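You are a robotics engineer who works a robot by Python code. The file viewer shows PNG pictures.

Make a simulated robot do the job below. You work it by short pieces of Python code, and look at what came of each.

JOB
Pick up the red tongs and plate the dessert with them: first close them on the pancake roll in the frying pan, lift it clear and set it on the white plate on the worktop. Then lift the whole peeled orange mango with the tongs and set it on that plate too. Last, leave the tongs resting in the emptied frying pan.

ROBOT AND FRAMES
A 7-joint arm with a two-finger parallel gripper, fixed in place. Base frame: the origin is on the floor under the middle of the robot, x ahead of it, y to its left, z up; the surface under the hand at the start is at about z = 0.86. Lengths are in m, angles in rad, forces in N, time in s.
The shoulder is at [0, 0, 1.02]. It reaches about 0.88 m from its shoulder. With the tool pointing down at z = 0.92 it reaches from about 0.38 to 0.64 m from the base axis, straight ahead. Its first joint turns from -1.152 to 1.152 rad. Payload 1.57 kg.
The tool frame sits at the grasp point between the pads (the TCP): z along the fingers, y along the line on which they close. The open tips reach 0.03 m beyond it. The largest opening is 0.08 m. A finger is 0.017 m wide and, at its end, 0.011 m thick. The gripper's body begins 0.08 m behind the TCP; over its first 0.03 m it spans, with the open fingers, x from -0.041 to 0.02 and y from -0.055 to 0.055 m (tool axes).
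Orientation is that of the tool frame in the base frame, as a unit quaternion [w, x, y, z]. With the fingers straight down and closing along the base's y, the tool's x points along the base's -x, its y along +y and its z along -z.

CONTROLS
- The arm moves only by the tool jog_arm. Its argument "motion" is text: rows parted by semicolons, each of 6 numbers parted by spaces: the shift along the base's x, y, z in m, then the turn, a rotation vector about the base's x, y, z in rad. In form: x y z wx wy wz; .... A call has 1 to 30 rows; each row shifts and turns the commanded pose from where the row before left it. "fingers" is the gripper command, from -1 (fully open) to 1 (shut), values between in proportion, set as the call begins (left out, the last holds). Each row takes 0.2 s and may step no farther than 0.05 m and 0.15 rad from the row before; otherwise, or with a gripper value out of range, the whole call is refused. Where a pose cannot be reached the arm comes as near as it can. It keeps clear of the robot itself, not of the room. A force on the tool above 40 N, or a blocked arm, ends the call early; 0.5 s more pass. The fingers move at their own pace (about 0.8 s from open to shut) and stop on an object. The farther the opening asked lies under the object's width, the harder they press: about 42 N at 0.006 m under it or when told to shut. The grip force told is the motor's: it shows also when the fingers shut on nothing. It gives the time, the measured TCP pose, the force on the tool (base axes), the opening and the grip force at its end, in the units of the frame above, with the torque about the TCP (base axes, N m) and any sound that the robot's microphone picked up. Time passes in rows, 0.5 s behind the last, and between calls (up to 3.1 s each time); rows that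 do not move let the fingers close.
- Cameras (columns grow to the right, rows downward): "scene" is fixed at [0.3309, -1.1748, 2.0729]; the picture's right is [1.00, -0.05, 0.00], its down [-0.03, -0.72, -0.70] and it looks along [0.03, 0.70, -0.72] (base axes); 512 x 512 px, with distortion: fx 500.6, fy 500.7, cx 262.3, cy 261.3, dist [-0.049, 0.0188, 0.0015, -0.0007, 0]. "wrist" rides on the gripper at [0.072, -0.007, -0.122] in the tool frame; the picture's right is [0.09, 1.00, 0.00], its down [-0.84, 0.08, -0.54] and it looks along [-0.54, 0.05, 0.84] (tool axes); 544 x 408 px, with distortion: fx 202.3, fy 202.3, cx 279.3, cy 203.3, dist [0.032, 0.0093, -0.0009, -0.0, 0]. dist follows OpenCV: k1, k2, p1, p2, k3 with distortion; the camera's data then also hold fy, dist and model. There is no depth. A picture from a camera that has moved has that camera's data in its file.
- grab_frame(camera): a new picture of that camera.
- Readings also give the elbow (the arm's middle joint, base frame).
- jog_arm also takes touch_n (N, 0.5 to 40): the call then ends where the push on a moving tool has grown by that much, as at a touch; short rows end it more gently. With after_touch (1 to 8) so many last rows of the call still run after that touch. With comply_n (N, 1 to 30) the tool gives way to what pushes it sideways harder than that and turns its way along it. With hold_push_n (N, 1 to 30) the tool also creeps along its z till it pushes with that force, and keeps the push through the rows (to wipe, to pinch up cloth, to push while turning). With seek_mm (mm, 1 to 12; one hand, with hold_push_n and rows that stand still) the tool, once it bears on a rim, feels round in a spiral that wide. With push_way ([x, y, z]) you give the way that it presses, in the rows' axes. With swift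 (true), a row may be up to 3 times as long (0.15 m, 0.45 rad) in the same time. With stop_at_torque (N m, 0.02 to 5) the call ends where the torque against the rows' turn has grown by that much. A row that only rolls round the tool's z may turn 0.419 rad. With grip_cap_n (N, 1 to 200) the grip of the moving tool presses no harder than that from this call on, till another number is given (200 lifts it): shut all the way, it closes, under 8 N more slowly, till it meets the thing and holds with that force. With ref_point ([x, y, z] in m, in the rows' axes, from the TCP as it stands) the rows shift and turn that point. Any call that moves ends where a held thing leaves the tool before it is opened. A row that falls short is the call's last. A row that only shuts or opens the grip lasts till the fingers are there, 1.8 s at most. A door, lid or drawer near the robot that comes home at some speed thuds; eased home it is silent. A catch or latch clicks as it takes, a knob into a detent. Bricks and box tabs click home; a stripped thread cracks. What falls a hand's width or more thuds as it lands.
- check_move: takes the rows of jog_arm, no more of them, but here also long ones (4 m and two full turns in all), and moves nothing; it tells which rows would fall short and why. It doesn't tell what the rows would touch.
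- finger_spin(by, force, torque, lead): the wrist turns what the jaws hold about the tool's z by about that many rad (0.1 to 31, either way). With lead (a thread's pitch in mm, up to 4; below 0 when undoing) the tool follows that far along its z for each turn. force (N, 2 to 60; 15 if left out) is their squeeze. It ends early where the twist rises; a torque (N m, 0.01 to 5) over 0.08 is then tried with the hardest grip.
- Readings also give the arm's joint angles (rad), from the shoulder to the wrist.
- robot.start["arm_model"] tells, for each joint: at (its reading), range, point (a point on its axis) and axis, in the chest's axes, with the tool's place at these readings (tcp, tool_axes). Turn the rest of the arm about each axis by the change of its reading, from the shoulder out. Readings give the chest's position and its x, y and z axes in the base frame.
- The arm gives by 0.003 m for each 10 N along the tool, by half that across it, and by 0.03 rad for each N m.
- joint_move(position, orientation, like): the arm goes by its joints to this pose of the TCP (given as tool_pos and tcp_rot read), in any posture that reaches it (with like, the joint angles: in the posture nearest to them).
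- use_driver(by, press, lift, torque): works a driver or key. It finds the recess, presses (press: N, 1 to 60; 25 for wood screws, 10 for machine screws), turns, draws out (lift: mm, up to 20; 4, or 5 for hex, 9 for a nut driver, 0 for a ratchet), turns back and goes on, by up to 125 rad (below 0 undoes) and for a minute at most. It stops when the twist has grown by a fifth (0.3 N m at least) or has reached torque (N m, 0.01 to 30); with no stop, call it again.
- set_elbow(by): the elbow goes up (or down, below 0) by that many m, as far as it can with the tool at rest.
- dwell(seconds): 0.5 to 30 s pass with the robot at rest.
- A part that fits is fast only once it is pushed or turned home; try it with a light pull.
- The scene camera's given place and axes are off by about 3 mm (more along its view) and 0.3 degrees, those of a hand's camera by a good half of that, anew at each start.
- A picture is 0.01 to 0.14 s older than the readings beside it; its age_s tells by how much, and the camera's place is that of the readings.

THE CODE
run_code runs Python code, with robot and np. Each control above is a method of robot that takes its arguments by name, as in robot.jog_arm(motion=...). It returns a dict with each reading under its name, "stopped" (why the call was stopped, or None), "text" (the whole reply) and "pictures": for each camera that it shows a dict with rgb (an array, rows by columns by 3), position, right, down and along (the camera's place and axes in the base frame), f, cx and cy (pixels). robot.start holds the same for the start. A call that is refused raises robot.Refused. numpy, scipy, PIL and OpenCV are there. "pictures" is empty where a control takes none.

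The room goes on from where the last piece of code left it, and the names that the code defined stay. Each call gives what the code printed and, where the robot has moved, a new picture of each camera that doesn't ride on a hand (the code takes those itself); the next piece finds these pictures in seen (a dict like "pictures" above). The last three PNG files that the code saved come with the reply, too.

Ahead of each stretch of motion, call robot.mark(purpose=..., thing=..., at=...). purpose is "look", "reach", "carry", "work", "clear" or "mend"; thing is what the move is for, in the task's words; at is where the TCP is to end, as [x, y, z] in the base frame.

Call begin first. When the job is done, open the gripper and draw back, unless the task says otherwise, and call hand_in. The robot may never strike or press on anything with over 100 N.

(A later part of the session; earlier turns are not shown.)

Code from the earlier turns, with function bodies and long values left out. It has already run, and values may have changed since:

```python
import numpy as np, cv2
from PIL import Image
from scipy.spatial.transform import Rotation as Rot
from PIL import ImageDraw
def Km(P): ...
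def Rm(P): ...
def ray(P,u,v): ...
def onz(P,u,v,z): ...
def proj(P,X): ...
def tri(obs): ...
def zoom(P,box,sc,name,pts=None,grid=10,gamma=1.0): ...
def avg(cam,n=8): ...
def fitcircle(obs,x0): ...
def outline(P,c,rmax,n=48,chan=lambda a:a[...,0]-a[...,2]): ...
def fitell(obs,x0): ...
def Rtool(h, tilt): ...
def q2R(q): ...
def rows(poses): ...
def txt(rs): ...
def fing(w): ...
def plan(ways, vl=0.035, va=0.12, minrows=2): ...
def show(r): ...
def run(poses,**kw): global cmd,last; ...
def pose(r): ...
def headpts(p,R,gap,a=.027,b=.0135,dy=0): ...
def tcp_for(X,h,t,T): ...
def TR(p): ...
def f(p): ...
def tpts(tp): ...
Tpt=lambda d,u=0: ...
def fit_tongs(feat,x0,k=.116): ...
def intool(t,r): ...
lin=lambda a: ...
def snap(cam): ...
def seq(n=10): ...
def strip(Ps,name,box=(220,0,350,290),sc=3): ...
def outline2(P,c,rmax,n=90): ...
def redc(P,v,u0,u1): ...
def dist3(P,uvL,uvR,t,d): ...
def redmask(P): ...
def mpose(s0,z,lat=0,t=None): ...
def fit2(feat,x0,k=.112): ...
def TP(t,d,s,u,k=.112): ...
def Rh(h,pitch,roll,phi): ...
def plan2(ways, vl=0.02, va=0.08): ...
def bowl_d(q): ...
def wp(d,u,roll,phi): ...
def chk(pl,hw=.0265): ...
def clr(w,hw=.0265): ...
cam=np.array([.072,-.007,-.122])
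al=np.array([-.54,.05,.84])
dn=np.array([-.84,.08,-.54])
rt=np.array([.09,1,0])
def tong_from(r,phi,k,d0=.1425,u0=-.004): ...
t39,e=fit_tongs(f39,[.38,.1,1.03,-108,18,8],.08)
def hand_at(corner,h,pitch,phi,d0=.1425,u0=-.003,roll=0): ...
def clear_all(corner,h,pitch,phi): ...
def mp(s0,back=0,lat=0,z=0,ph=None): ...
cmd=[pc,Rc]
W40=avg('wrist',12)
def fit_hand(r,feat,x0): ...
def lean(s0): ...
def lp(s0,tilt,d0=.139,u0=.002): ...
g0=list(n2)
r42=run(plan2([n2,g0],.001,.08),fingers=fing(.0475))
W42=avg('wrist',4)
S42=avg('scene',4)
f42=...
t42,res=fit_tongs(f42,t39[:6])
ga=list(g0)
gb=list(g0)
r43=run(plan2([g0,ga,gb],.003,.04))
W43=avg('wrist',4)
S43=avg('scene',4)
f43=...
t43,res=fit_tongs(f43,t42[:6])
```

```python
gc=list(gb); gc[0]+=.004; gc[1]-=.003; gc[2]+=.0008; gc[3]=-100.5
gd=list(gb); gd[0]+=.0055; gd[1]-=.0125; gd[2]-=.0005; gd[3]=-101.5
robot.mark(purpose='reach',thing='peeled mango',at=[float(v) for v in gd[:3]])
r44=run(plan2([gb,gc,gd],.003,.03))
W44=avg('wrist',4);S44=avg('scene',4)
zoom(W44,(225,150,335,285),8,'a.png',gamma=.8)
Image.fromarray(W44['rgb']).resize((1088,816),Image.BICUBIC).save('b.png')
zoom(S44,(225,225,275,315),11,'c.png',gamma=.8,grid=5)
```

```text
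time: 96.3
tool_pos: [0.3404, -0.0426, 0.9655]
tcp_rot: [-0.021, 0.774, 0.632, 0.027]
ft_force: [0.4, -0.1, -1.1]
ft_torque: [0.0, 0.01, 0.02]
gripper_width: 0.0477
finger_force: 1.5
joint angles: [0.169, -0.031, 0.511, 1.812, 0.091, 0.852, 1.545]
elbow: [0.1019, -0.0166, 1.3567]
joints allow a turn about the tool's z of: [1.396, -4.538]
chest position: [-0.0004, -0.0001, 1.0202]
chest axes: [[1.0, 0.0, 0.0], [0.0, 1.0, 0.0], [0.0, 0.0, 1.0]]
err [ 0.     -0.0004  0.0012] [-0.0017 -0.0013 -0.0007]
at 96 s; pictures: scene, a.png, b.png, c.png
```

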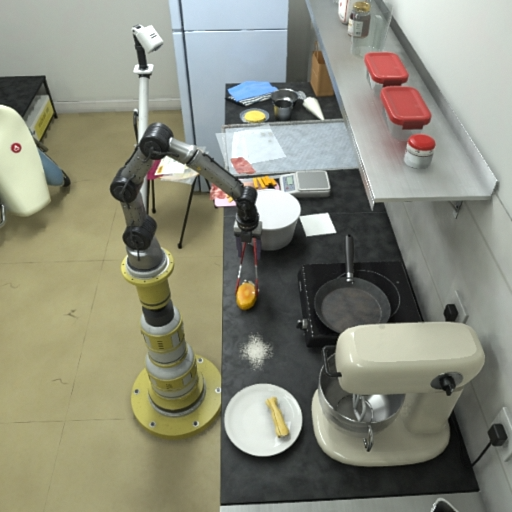

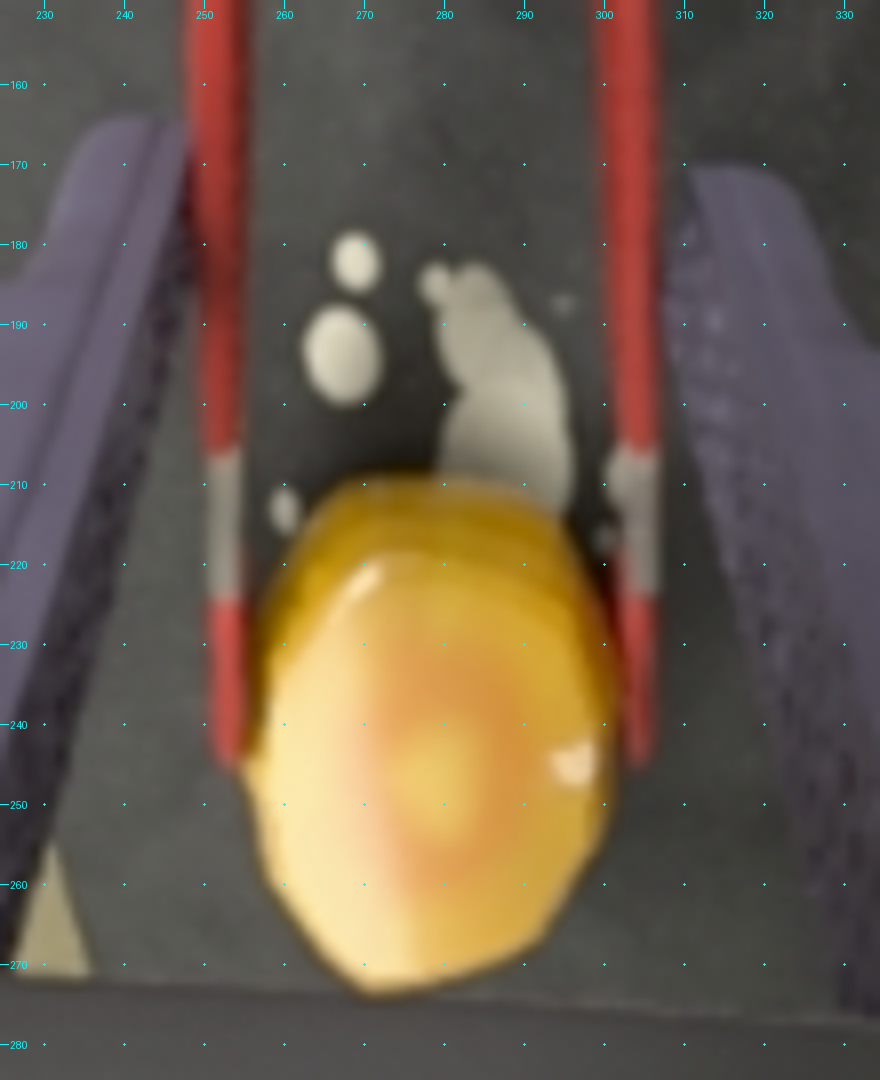

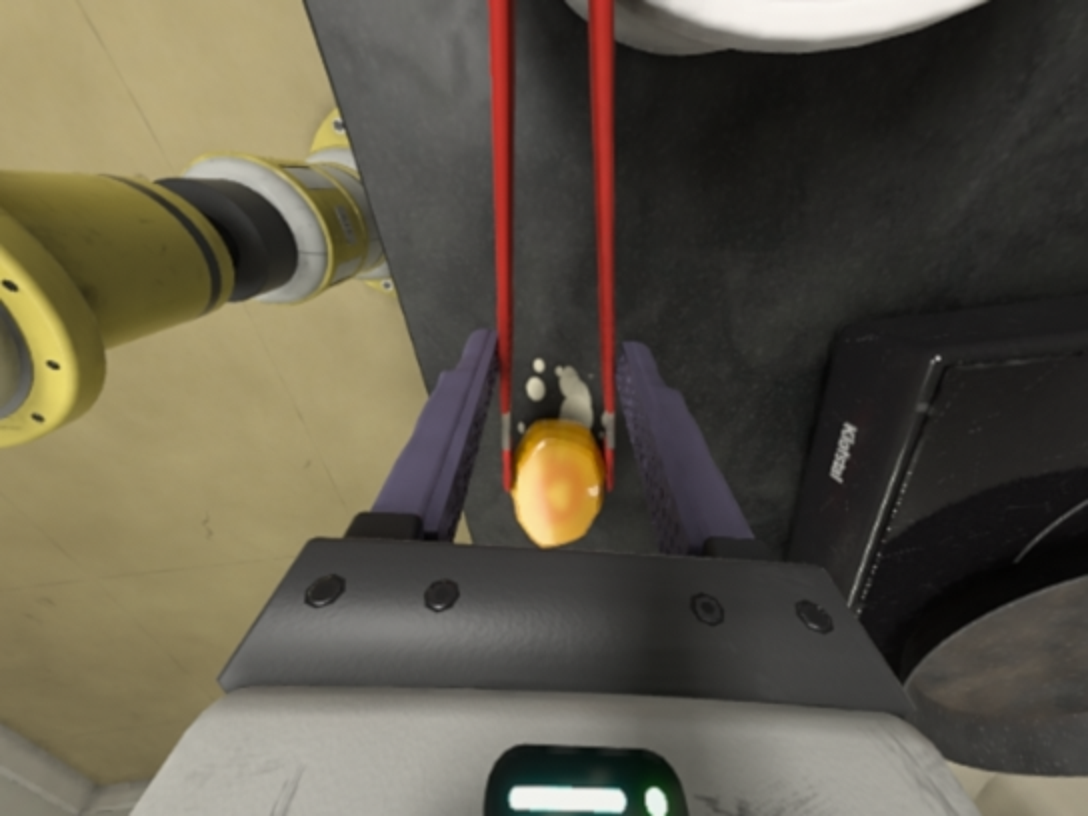

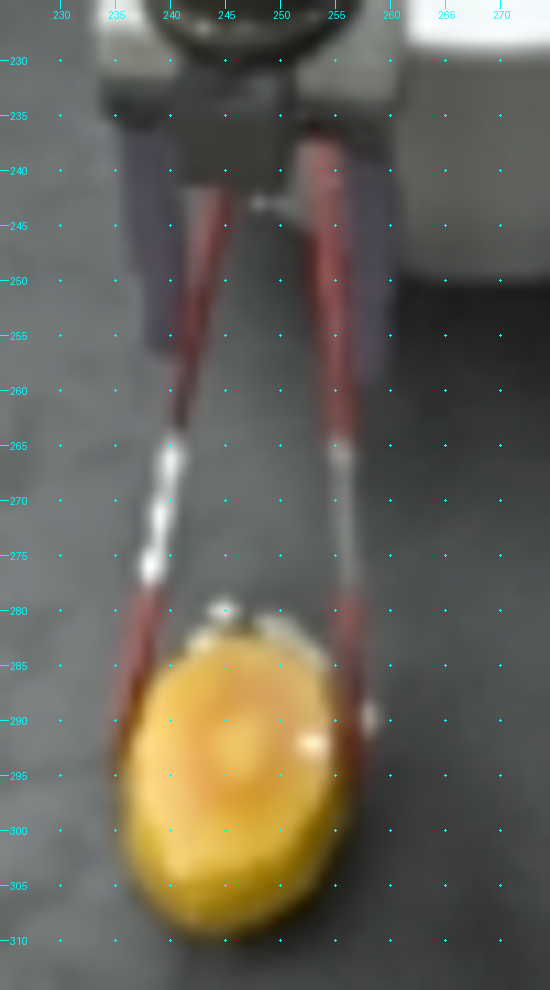

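```python
W44=avg('wrist',12);S44=avg('scene',12)
zoom(W44,(240,200,315,280),13,'a.png',gamma=.7,grid=5)
zoom(S44,(228,272,266,314),24,'b.png',gamma=.6,grid=5)
ims=[]
for P,b in[(W40,(235,205,310,285)),(W42,(235,205,310,285)),(W43,(240,200,315,280)),(W44,(240,200,315,280))]:
    ims.append(np.array(Image.fromarray(P['rgb'][...,1]).crop(b).resize((75*7,80*7),Image.BICUBIC)))
Image.fromarray(np.vstack([np.hstack(ims[:2]),np.hstack(ims[2:])])).save('c.png')
```

```text
at 96 s; pictures: a.png, b.png, c.png
```

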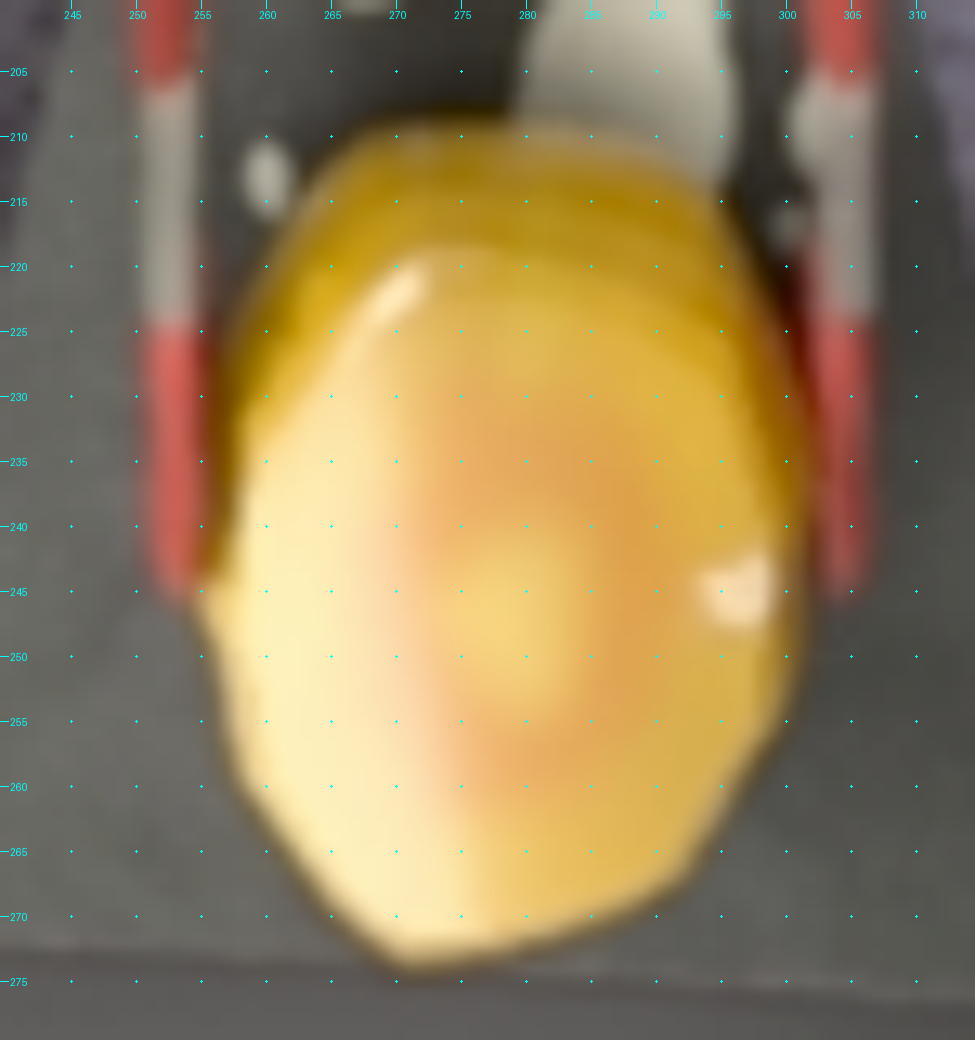

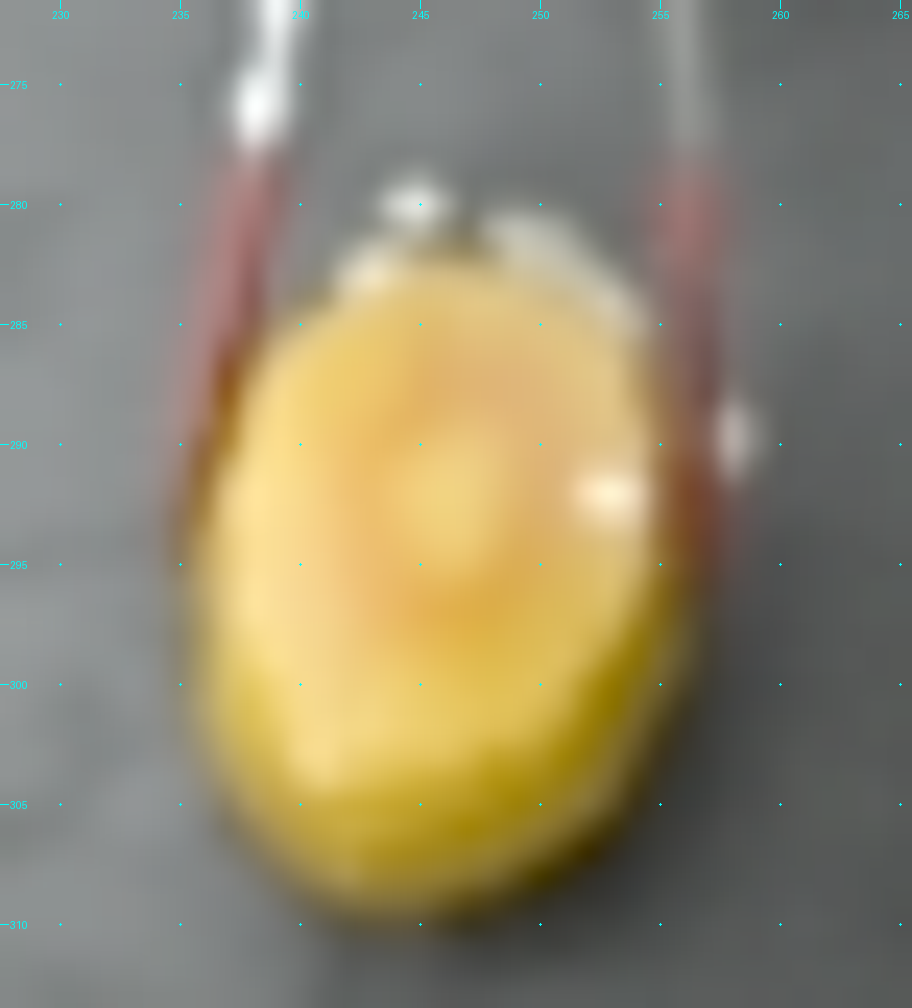

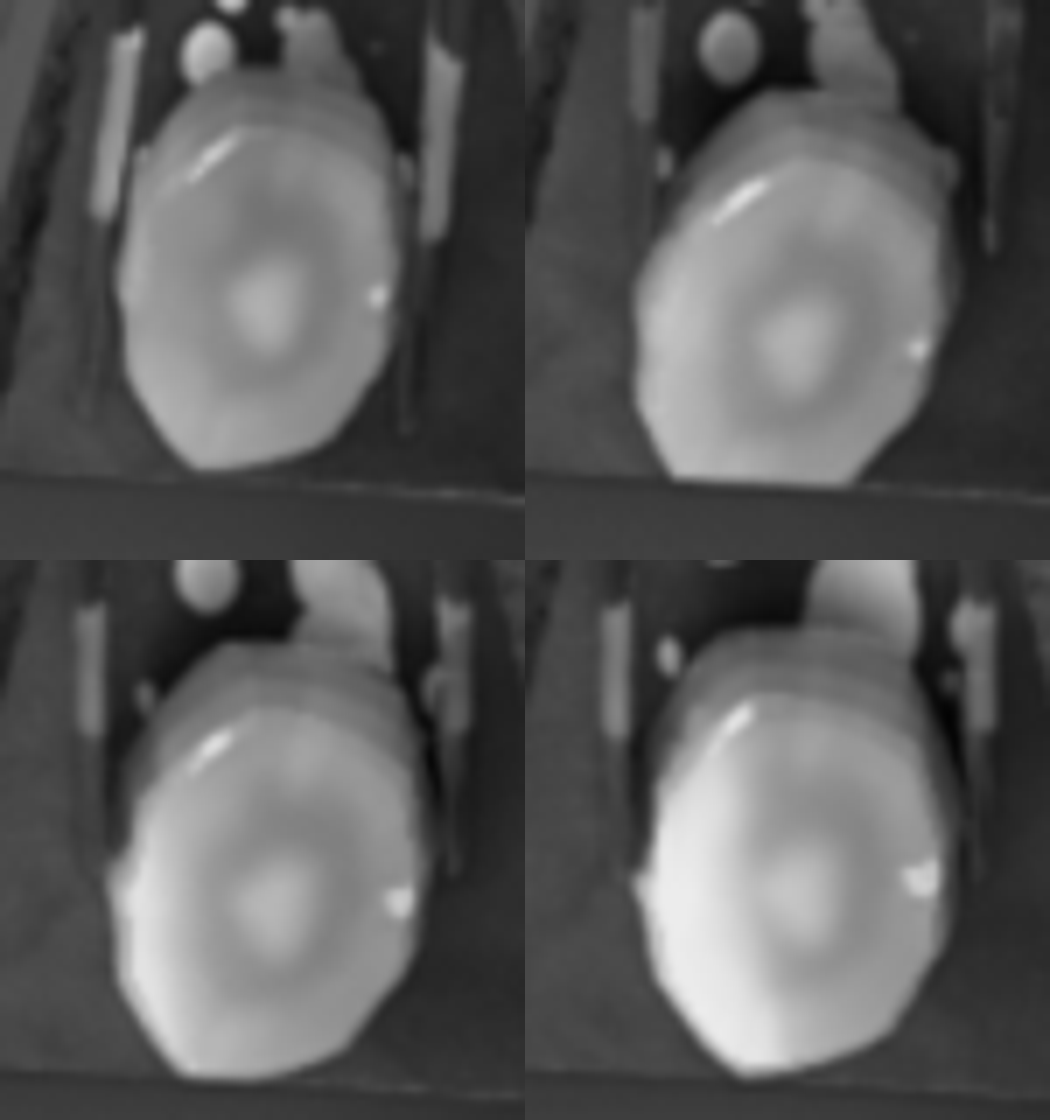

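```python
f44=[(W44,(252.3,206.2),(.161,-1,.008)),(W44,(304.3,206.4),(.161,1,.008)),(W44,(252.6,224.3),(.207,-1,.006)),(W44,(304.3,224.1),(.207,1,.006)),
(W44,(253.2,245.6),(.261,-1,.012)),(W44,(304.2,245.4),(.261,1,.012)),
(S44,(240.4,264.2),(.161,-1,.008)),(S44,(255.4,264.7),(.161,1,.008)),(S44,(238,277.6),(.207,-1,.006)),(S44,(256.1,278.3),(.207,1,.006))]
t44,res=fit_tongs(f44,t43[:6]);print(t44,res)
t44b,res=fit2(f44,t43[:6],.112);print(t44b,res)
for t in(t44,t44b):
    for q in[(.264,0,-.014),(.264,0,.014),(.127,0,0),(0,0,0)]: print(q,TP(t,*q))
    print([(round(float(d),3),round(float(bowl_d(TP(t,d,1,-.011))),4)) for d in np.arange(0.01,.05,.005)])
    intool(t,r44); p,R=pose(r44); print('corner in tongs',TR(t).T@(p+R@[-.0085,0,.03]-t[:3]))
print(tri([(W44,278.5,246),(S44,246,292.2)]))
```

```text
[  0.3506   0.0691   1.0022 -96.0763  30.6169   0.2434   0.1146] [ 0.6  0.  -0.5 -0.3  0.3  0.3 -0.2  0.4 -0.7 -0.3  0.6 -0.2 -0.3 -0.4
 -0.2 -0.3 -0.3  0.1 -0.1  0.2  0.1]
[  0.3507   0.0695   1.003  -96.0661  30.6805   0.3084] [ 0.9 -0.  -0.8 -0.3  0.7  0.3 -0.5  0.5 -0.2 -0.3  0.2 -0.2 -0.2 -0.7
 -0.4 -0.6 -0.3 -0.  -0.3  0. ]
(0.264, 0, -0.014) [ 0.3274 -0.1497  0.8557]
(0.264, 0, 0.014) [ 0.3258 -0.1639  0.8798]
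(0.127, 0, 0) [ 0.3391 -0.0395  0.9375]
(0, 0, 0) [0.3506 0.0691 1.0022]
[(0.01, 0.0112), (0.015, 0.0086), (0.02, 0.0061), (0.025, 0.0035), (0.03, 0.0015), (0.035, 0.0049), (0.04, 0.0086), (0.045, 0.0124)]
hingeT [ 0.1138 -0.0123 -0.029 ] phi 26.817812617358832 d at front edge 0.13746705171487703 z there 0.03281255106334367 tipT [-0.1211  0.0091  0.0897]
corner in tongs [0.1363 0.0011 0.0026]
(0.264, 0, -0.014) [ 0.3275 -0.1492  0.8563]
(0.264, 0, 0.014) [ 0.3258 -0.1634  0.8804]
(0.127, 0, 0) [ 0.3391 -0.0392  0.9382]
(0, 0, 0) [0.3507 0.0695 1.003 ]
[(0.01, 0.012), (0.015, 0.0095), (0.02, 0.0069), (0.025, 0.0044), (0.03, 0.002), (0.035, 0.0045), (0.04, 0.0083), (0.045, 0.0121)]
hingeT [ 0.1141 -0.0123 -0.0298] phi 26.881983574681993 d at front edge 0.13796215239187196 z there 0.03235018622862544 tipT [-0.1205  0.0091  0.0892]
corner in tongs [0.137  0.0011 0.0021]
(array([ 0.3271, -0.1558,  0.8864]), [0.0007, 0.0007])
at 96 s; pictures: none, as the robot has not moved
```

```python
def way_piv(pv,h,pitch,phi,roll=0): return [float(v) for v in np.array(pv)-Rh(h,pitch,roll,phi)@[-.0085,0,.03]]+[h,pitch,roll,phi]
pv=TP(t44b,.127,0,-.003)
gd2=list(gd); gd2[4]=30.6; gd2[6]=26.6
h1=way_piv(pv+[0,.001,0],-98,30.6,38); h2=way_piv(pv,-96.1,30.6,51); h3=way_piv(pv,-96.1,30.6,63)
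def clr(w):
    q=np.array(w[:3]);Q=Rh(*w[3:])
    cm_=[q+Q@(cam+a*al+b*dn+c*rt) for a in(0,-.023) for b in(-.0125,.0125) for c in(-.0125,.0125)]
    bd=[q+Q@[.02,y,z] for y in(-.055,0,.055) for z in(-.08,-.1,-.125)]+[q+Q@[.04*np.cos(t),.04*np.sin(t),z] for t in np.linspace(0,6.28,12) for z in(-.13,-.16,-.22)]
    return [round(min(map(bowl_d,x))*1000) for x in(cm_,bd)], (TR(t44b).T@(q+Q@[.02,0,-.08]-t44b[:3])).round(4)
for w in(h1,h2,h3): print(np.round(w,4),clr(w))
ps=plan2([gd2,h1,h2,h3],.01,.07); ps=[tuple(cmd)]*2+ps; print(len(ps))
robot.mark(purpose='mend',thing='red tongs',at=h3[:3])
r45=run(ps,fingers=fing(.055))
W45=avg('wrist',4);S45=avg('scene',6)
Image.fromarray(W45['rgb']).resize((1088,816),Image.BICUBIC).save('b.png')
zoom(S45,(215,195,285,315),8,'c.png',gamma=.8,grid=5)
```

```text
[  0.341   -0.0245   0.9643 -98.      30.6      0.      38.    ] ([91, 74], array([0.0359, 0.0017, 0.0655]))
[  0.3413  -0.0193   0.9608 -96.1     30.6      0.      51.    ] ([63, 54], array([0.0235, 0.0003, 0.0439]))
[  0.3418  -0.0145   0.9564 -96.1     30.6      0.      63.    ] ([32, 37], array([0.016 , 0.0002, 0.0214]))
14
time: 99.6
tool_pos: [0.3413, -0.0157, 0.9566]
tcp_rot: [0.188, 0.716, 0.64, -0.206]
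ft_force: [-0.2, 0.4, 0.0]
ft_torque: [0.03, 0.02, -0.01]
gripper_width: 0.0544
finger_force: 0.0
joint angles: [-0.281, 0.077, 0.564, 1.742, -0.599, 1.073, 2.339]
elbow: [0.145, 0.0409, 1.3366]
joints allow a turn about the tool's z of: [0.698, -5.411]
chest position: [-0.0004, -0.0001, 1.0202]
chest axes: [[1.0, 0.0, 0.0], [0.0, 1.0, 0.0], [0.0, 0.0, 1.0]]
err [-0.0005 -0.0012  0.0002] [-0.0004 -0.0055 -0.0039]
at 100 s; pictures: scene, b.png, c.png
```

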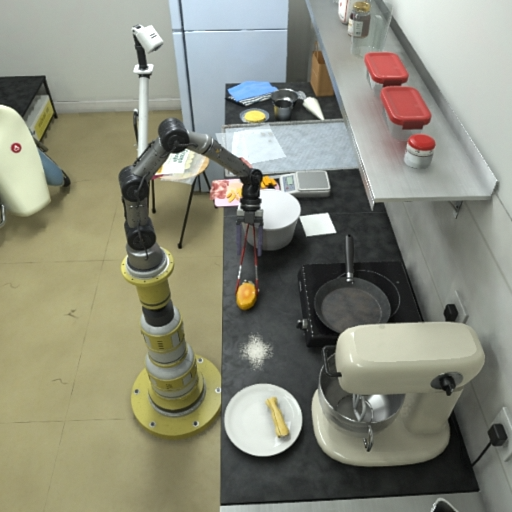

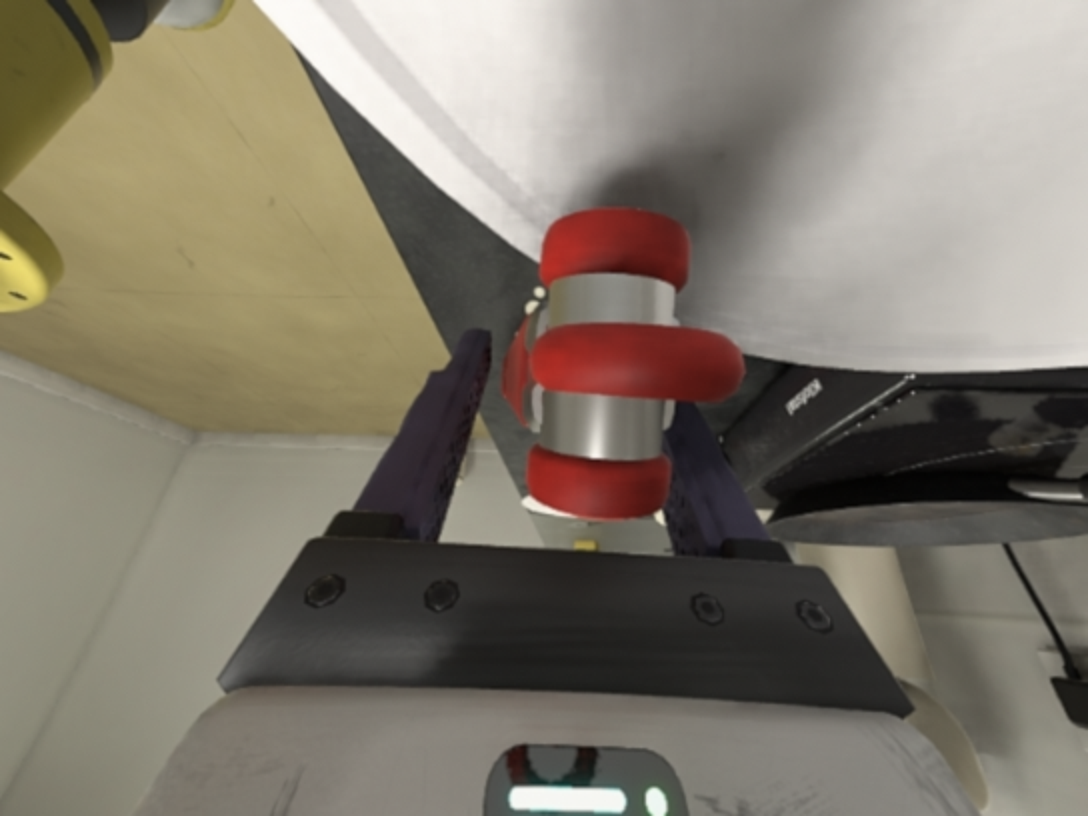

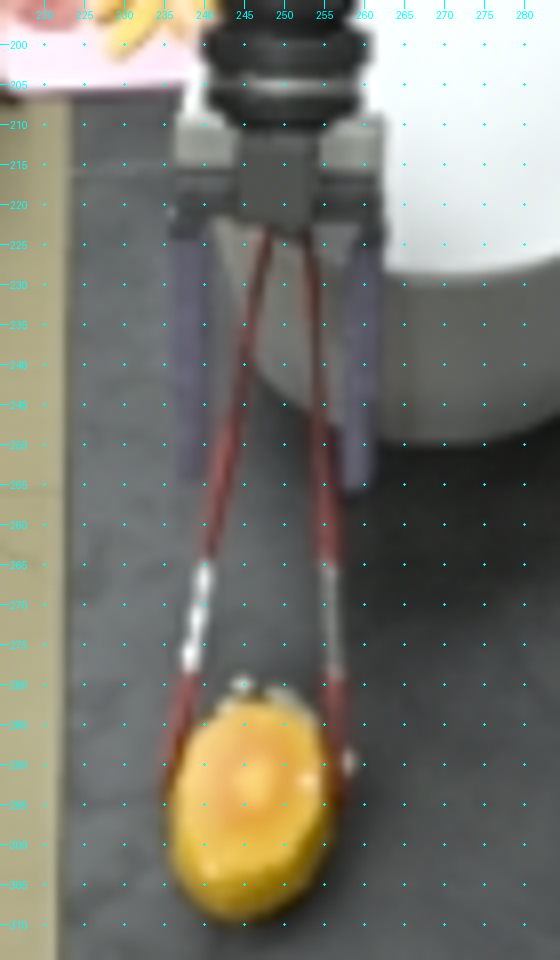

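```python
ims=[]
for nm in['W15','W18','W20','W24','W26','W45']:
    P=globals()[nm]; im=Image.fromarray(P['rgb']).crop((200,80,400,330)).resize((400,500),Image.BICUBIC); ImageDraw.Draw(im).text((5,5),nm,fill=(0,255,255)); ims.append(np.array(im))
Image.fromarray(np.vstack([np.hstack(ims[:3]),np.hstack(ims[3:])])).save('a.png')
print(proj(W45,[TP(t44b,0,0,u) for u in(-.015,0,.015)]+[TP(t44b,-.014,0,0)]))
intool(t44b,r45)
```

```text
[[302.5201 135.0776]
 [296.2373 203.9968]
 [290.4804 268.4051]
 [307.4847 213.5291]]
hingeT [ 0.0475  0.0002 -0.0851] phi 63.0674253284329 d at front edge 0.12356783327019305 z there 0.025066217028004975 tipT [-0.0721  0.0005  0.1503]
at 100 s; pictures: a.png
```

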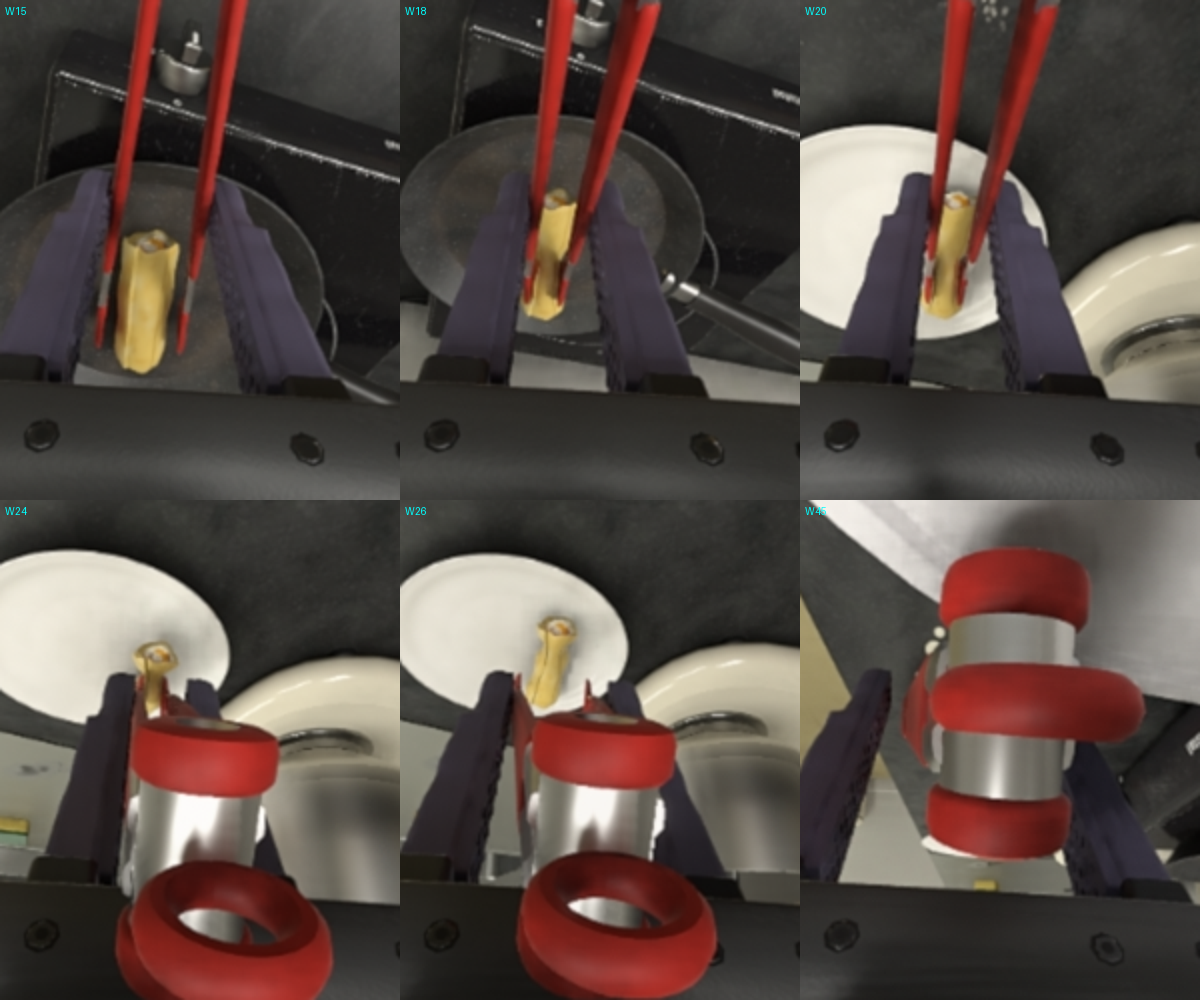

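```python
h4=way_piv(pv,-96.1,30.6,68); print(clr(h4))
robot.mark(purpose='reach',thing='peeled mango',at=h4[:3])
r=run(plan2([h3,h4],.01,.06),fingers=fing(.0485))
r46=run([tuple(cmd)]*2,fingers=fing(.0415))
W46=avg('wrist',4);S46=avg('scene',8)
Image.fromarray(W46['rgb']).resize((1088,816),Image.BICUBIC).save('b.png')
def side(Ps,box,sc,name):
    Image.fromarray(np.hstack([np.array(Image.fromarray(P['rgb']).crop(box).resize(((box[2]-box[0])*sc,(box[3]-box[1])*sc),Image.BICUBIC)) for P in Ps])).save(name)
side([S45,S46],(225,230,270,320),11,'c.png')
```

```text
([19, 29], array([0.0143, 0.0001, 0.0116]))
time: 100.6
tool_pos: [0.342, -0.012, 0.9549]
tcp_rot: [0.214, 0.706, 0.632, -0.237]
ft_force: [-0.1, 0.4, -0.2]
ft_torque: [0.02, -0.01, -0.01]
gripper_width: 0.0486
finger_force: 0.1
joint angles: [-0.325, 0.113, 0.574, 1.723, -0.654, 1.133, 2.414]
elbow: [0.1543, 0.0493, 1.3286]
joints allow a turn about the tool's z of: [0.524, -5.411]
chest position: [-0.0004, -0.0001, 1.0202]
chest axes: [[1.0, 0.0, 0.0], [0.0, 1.0, 0.0], [0.0, 0.0, 1.0]]
err [0.     0.0008 0.0006] [ 0.0024 -0.0029 -0.0032]
time: 101.4
tool_pos: [0.3421, -0.012, 0.9549]
tcp_rot: [0.216, 0.706, 0.632, -0.237]
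ft_force: [0.1, -1.0, -0.7]
mean force: [0.02, -0.05, -0.03]
ft_torque: [0.02, -0.03, 0.01]
gripper_width: 0.0423
finger_force: 9.3
joint angles: [-0.325, 0.115, 0.574, 1.721, -0.656, 1.134, 2.416]
elbow: [0.1543, 0.0493, 1.3286]
joints allow a turn about the tool's z of: [0.524, -5.411]
chest position: [-0.0004, -0.0001, 1.0202]
chest axes: [[1.0, 0.0, 0.0], [0.0, 1.0, 0.0], [0.0, 0.0, 1.0]]
err [0.0001 0.0008 0.0006] [-0.0004 -0.0054 -0.0022]
at 101 s; pictures: scene, b.png, c.png
```

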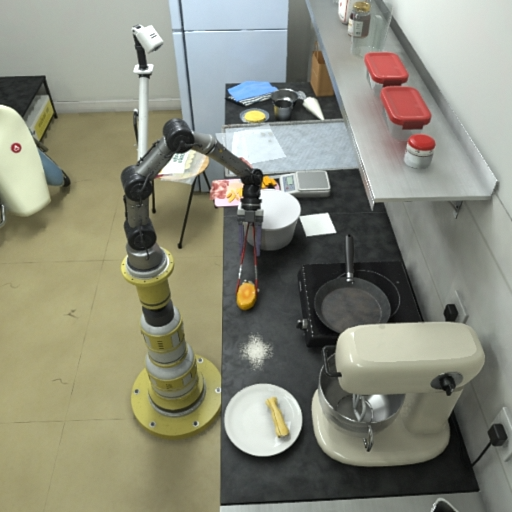

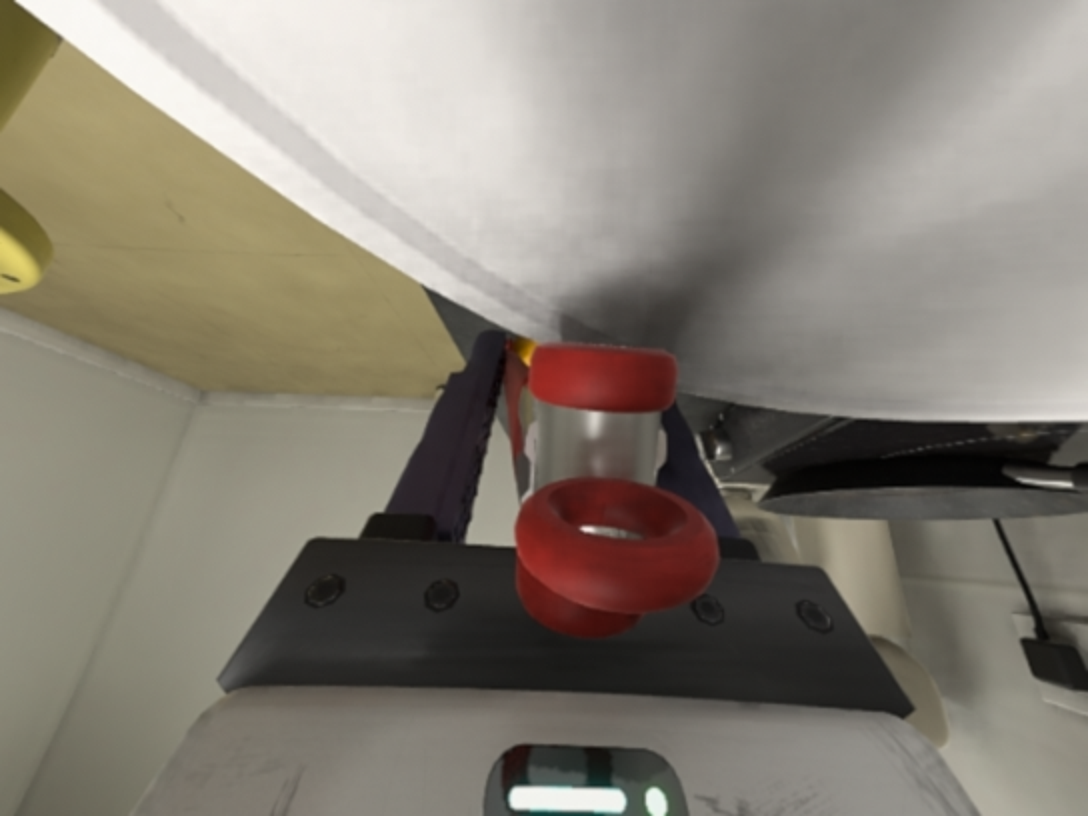

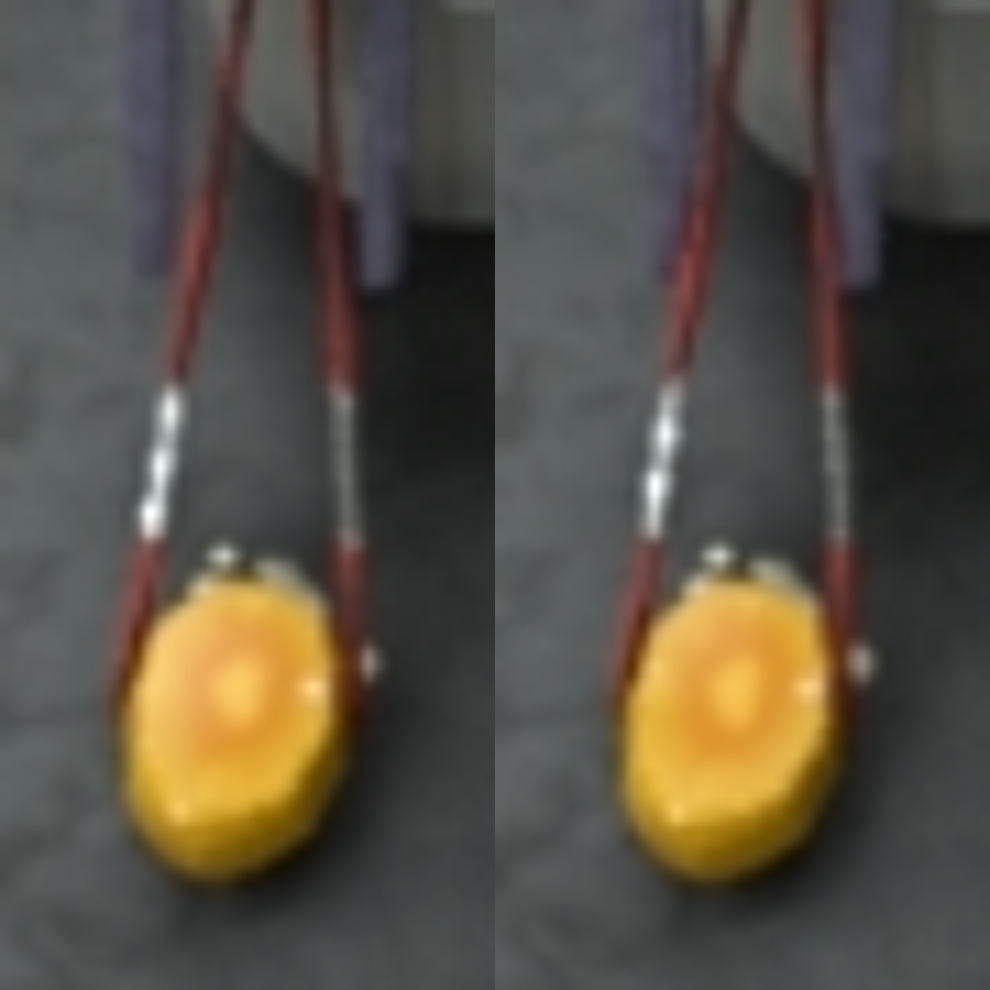

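```python
l1=way_piv(pv+[0,0,.004],-96.1,29.2,68.6); l2=way_piv(pv+[0,-.012,.03],-95,28.5,69)
# check the whole carry first
mrel=Rot.from_euler('Z',96.1,degrees=True).apply(np.array([.327,-.157,.8595])-pv); print(mrel)
def piv_for(m,h): return np.array(m)-Rot.from_euler('Z',h,degrees=True).apply(mrel)
mt=[.336,-.579]
c1=way_piv(piv_for([.333,-.35,.905],-85),-85,29.5,69); c2=way_piv(piv_for([mt[0]-.004,mt[1]+.015,.902],-74),-74,30,69); c3=way_piv(piv_for(mt+[.866],-74),-74,30.3,69)
print(robot.check_move(motion=txt(rows([tuple(cmd)]+plan2([h4,l2,c1,c2,c3],.03,.08))))['text'])
robot.mark(purpose='carry',thing='peeled mango',at=l2[:3])
r47=run([tuple(cmd)]*3+plan2([h4,l1,l2],.007,.04),fingers=fing(.0384))
W47=avg('wrist',2);S47=avg('scene',3)
Image.fromarray(W47['rgb']).resize((1088,816),Image.BICUBIC).save('b.png')
side([S46,S47],(225,230,270,320),11,'c.png')
```

```text
[ 0.12    0.0005 -0.0762]
every row is in reach
time: 103.8
tool_pos: [0.342, -0.023, 0.9828]
tcp_rot: [0.236, 0.692, 0.632, -0.257]
ft_force: [-0.5, 0.6, -2.9]
ft_torque: [0.26, -0.04, -0.01]
gripper_width: 0.0408
finger_force: 17.6
joint angles: [-0.326, 0.087, 0.546, 1.723, -0.693, 1.211, 2.381]
elbow: [0.1412, 0.0455, 1.3367]
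joints allow a turn about the tool's z of: [0.698, -5.411]
chest position: [-0.0004, -0.0001, 1.0202]
chest axes: [[1.0, 0.0, 0.0], [0.0, 1.0, 0.0], [0.0, 0.0, 1.0]]
err [ 0.0004  0.0008 -0.0001] [-0.0061 -0.0012 -0.0027]
at 104 s; pictures: scene, b.png, c.png
```

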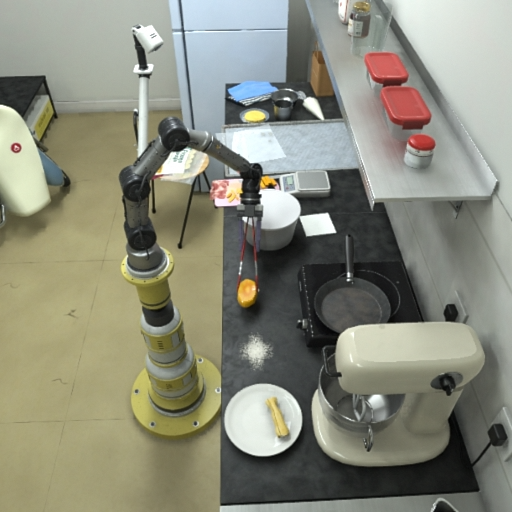

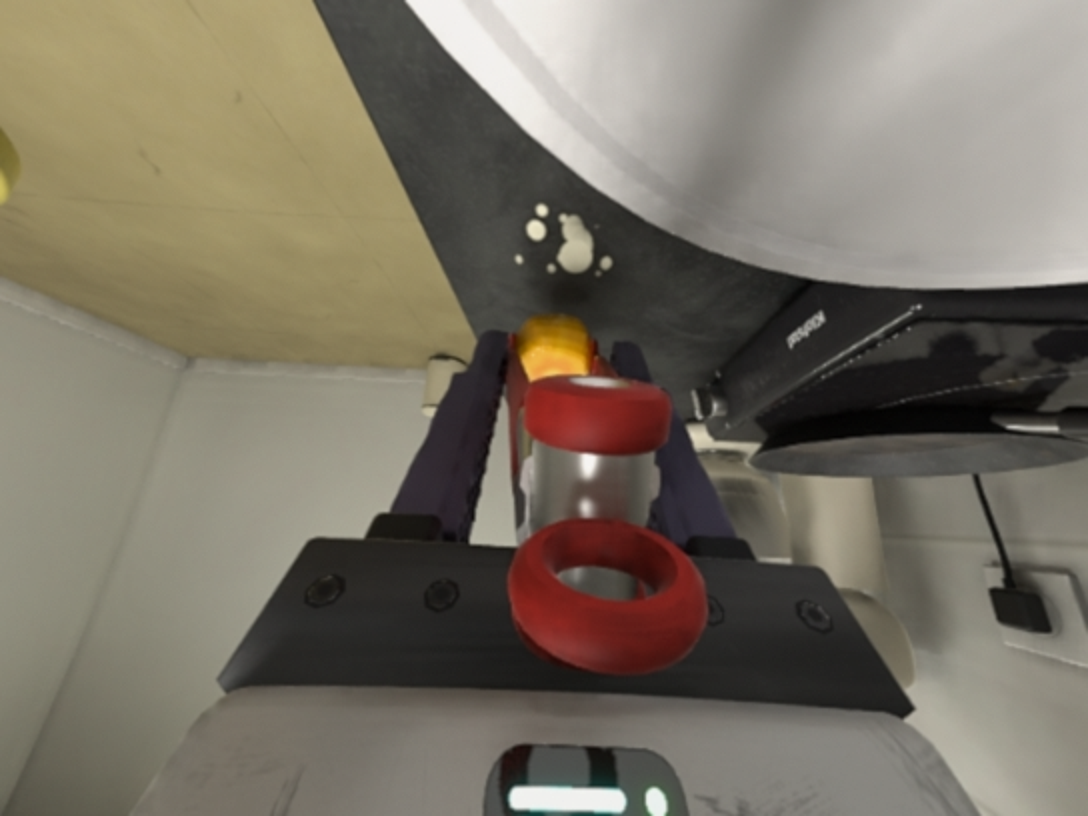

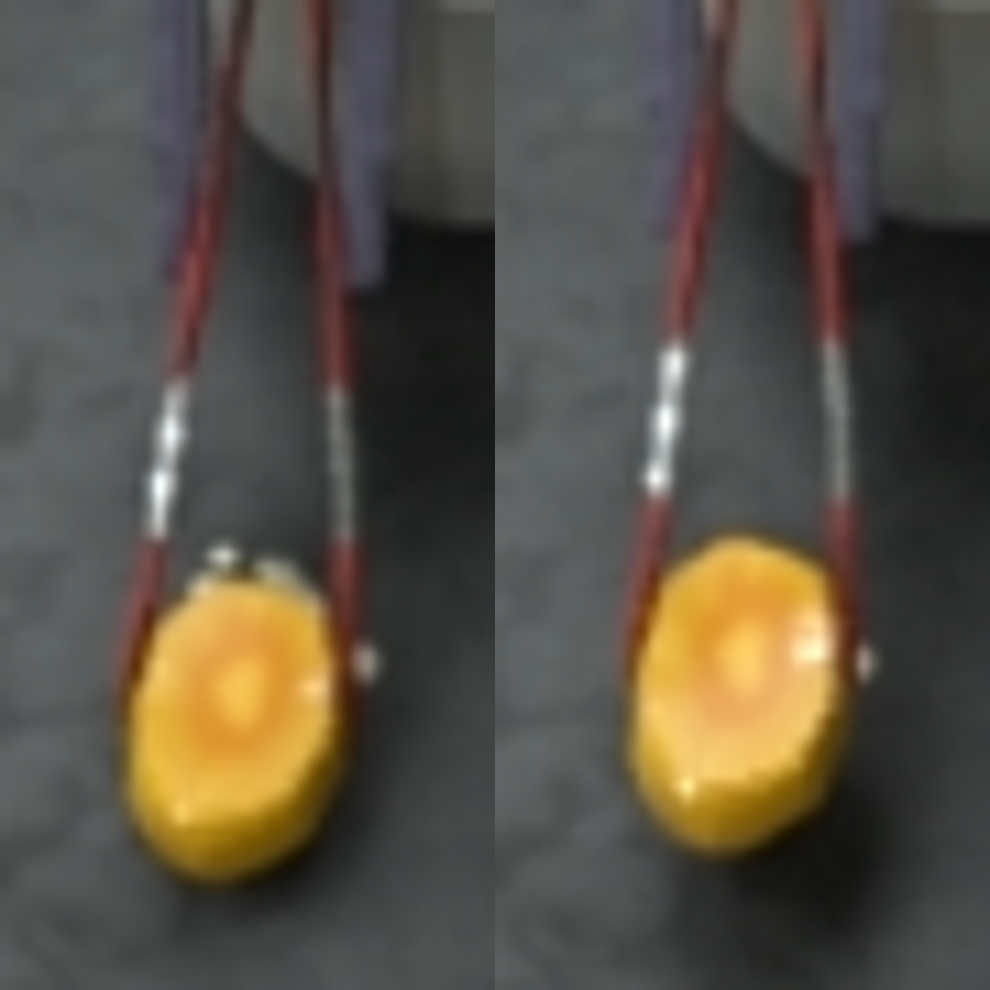

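```python
mrel=np.array([.122,.001,-.074])
c0=way_piv(piv_for([.332,-.23,.912],-92),-92,28.5,69)
c1=way_piv(piv_for([.333,-.38,.922],-84),-84,28.5,69); c2=way_piv(piv_for([mt[0]-.003,mt[1]+.03,.912],-75),-75,28.5,69); c3=way_piv(piv_for(mt+[.893],-74),-74,28.5,69)
ps=plan2([l2,c0,c1,c2,c3],.025,.08);print(len(ps))
robot.mark(purpose='carry',thing='peeled mango',at=[c3[0],c3[1],c3[2]-.027])
r48=run(ps)
W48=avg('wrist',2);S48=avg('scene',4)
Image.fromarray(W48['rgb']).resize((1088,816),Image.BICUBIC).save('b.png')
zoom(S48,(200,335,310,460),8,'c.png')
```

```text
19
time: 108.3
tool_pos: [0.2957, -0.4362, 0.9849]
tcp_rot: [0.278, 0.564, 0.749, -0.208]
ft_force: [0.1, -0.3, -2.8]
ft_torque: [0.23, 0.06, -0.02]
gripper_width: 0.0408
finger_force: 17.0
joint angles: [0.867, 0.145, 0.513, 1.674, -1.096, 0.302, 1.405]
elbow: [0.1062, -0.1251, 1.3322]
joints allow a turn about the tool's z of: [2.269, -4.538]
chest position: [-0.0004, -0.0001, 1.0202]
chest axes: [[1.0, 0.0, 0.0], [0.0, 1.0, 0.0], [0.0, 0.0, 1.0]]
err [0.0014 0.0009 0.0006] [-0.0018 -0.0026  0.0014]
at 108 s; pictures: scene, b.png, c.png
```

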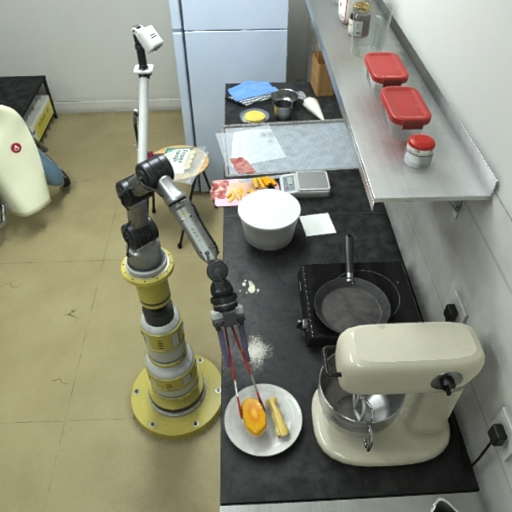

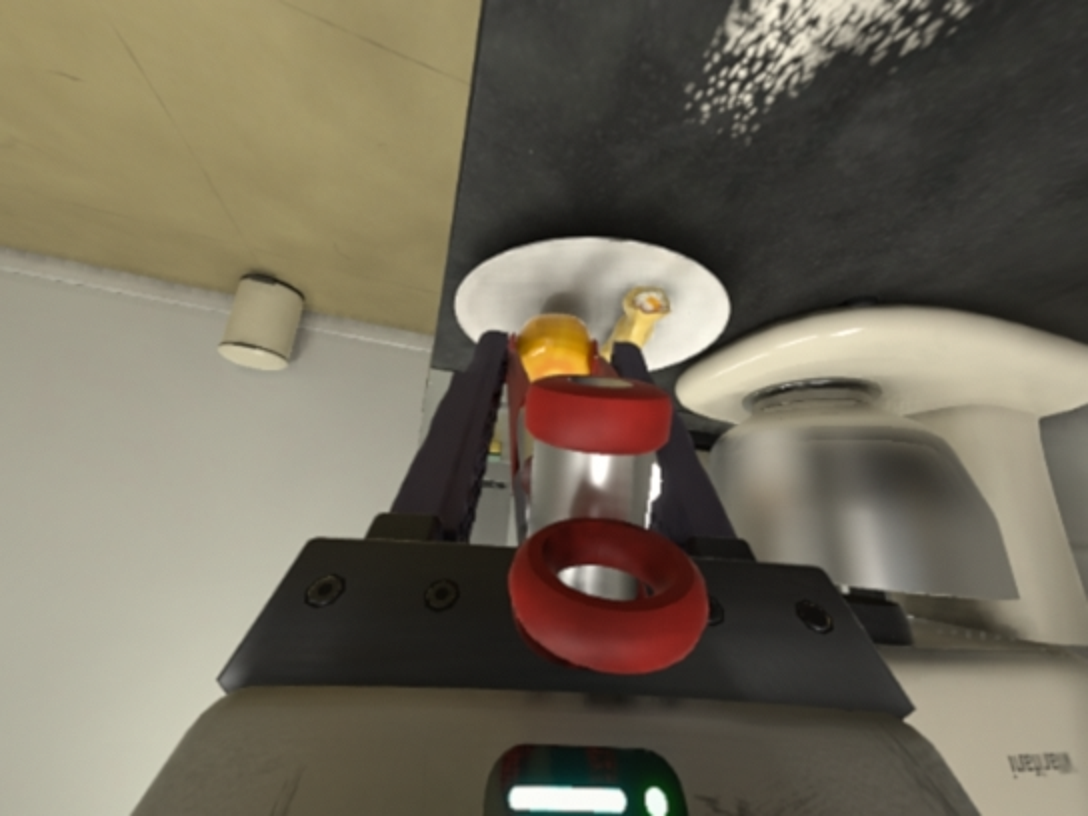

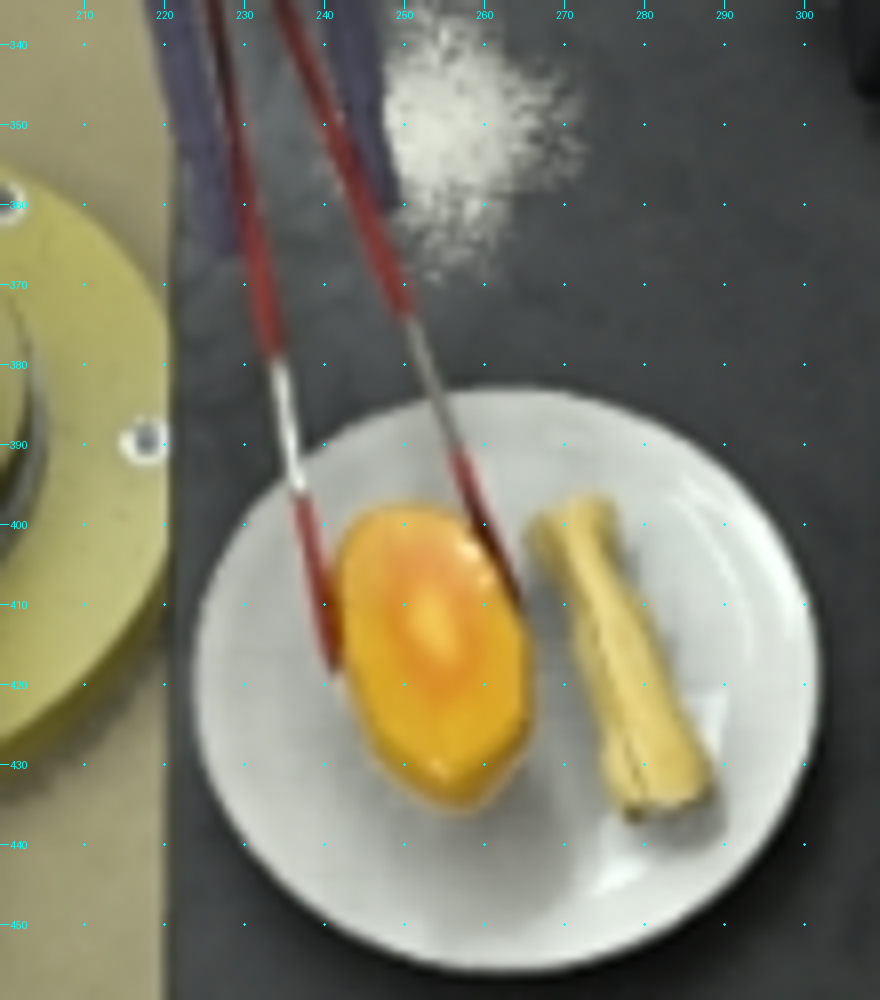

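```python
print(onz(S48,253.5,412,.92))
c4=list(c3); c4[2]-=.028; c4[0]-=.001
robot.mark(purpose='carry',thing='peeled mango',at=c4[:3])
ps=plan2([c3,c4],.006,.08)
r49=run(ps+[ps[-1]]*2)
W49=avg('wrist',2);S49=avg('scene',4)
Image.fromarray(W49['rgb']).resize((1088,816),Image.BICUBIC).save('b.png')
zoom(S49,(200,335,310,460),8,'c.png')
```

```text
[ 0.337 -0.578  0.92 ]
time: 110.1
tool_pos: [0.294, -0.4374, 0.9567]
tcp_rot: [0.281, 0.563, 0.748, -0.21]
ft_force: [1.0, -0.5, -0.7]
mean force: [0.08, -0.02, -0.8]
ft_torque: [-0.02, -0.03, 0.0]
gripper_width: 0.0408
finger_force: 17.9
joint angles: [0.869, 0.099, 0.686, 1.593, -1.255, 0.283, 1.569]
elbow: [0.1083, -0.1287, 1.3136]
joints allow a turn about the tool's z of: [2.094, -4.887]
chest position: [-0.0004, -0.0001, 1.0202]
chest axes: [[1.0, 0.0, 0.0], [0.0, 1.0, 0.0], [0.0, 0.0, 1.0]]
err [ 0.0007 -0.0003  0.0004] [-0.0091 -0.005   0.002 ]
at 110 s; pictures: scene, b.png, c.png
```

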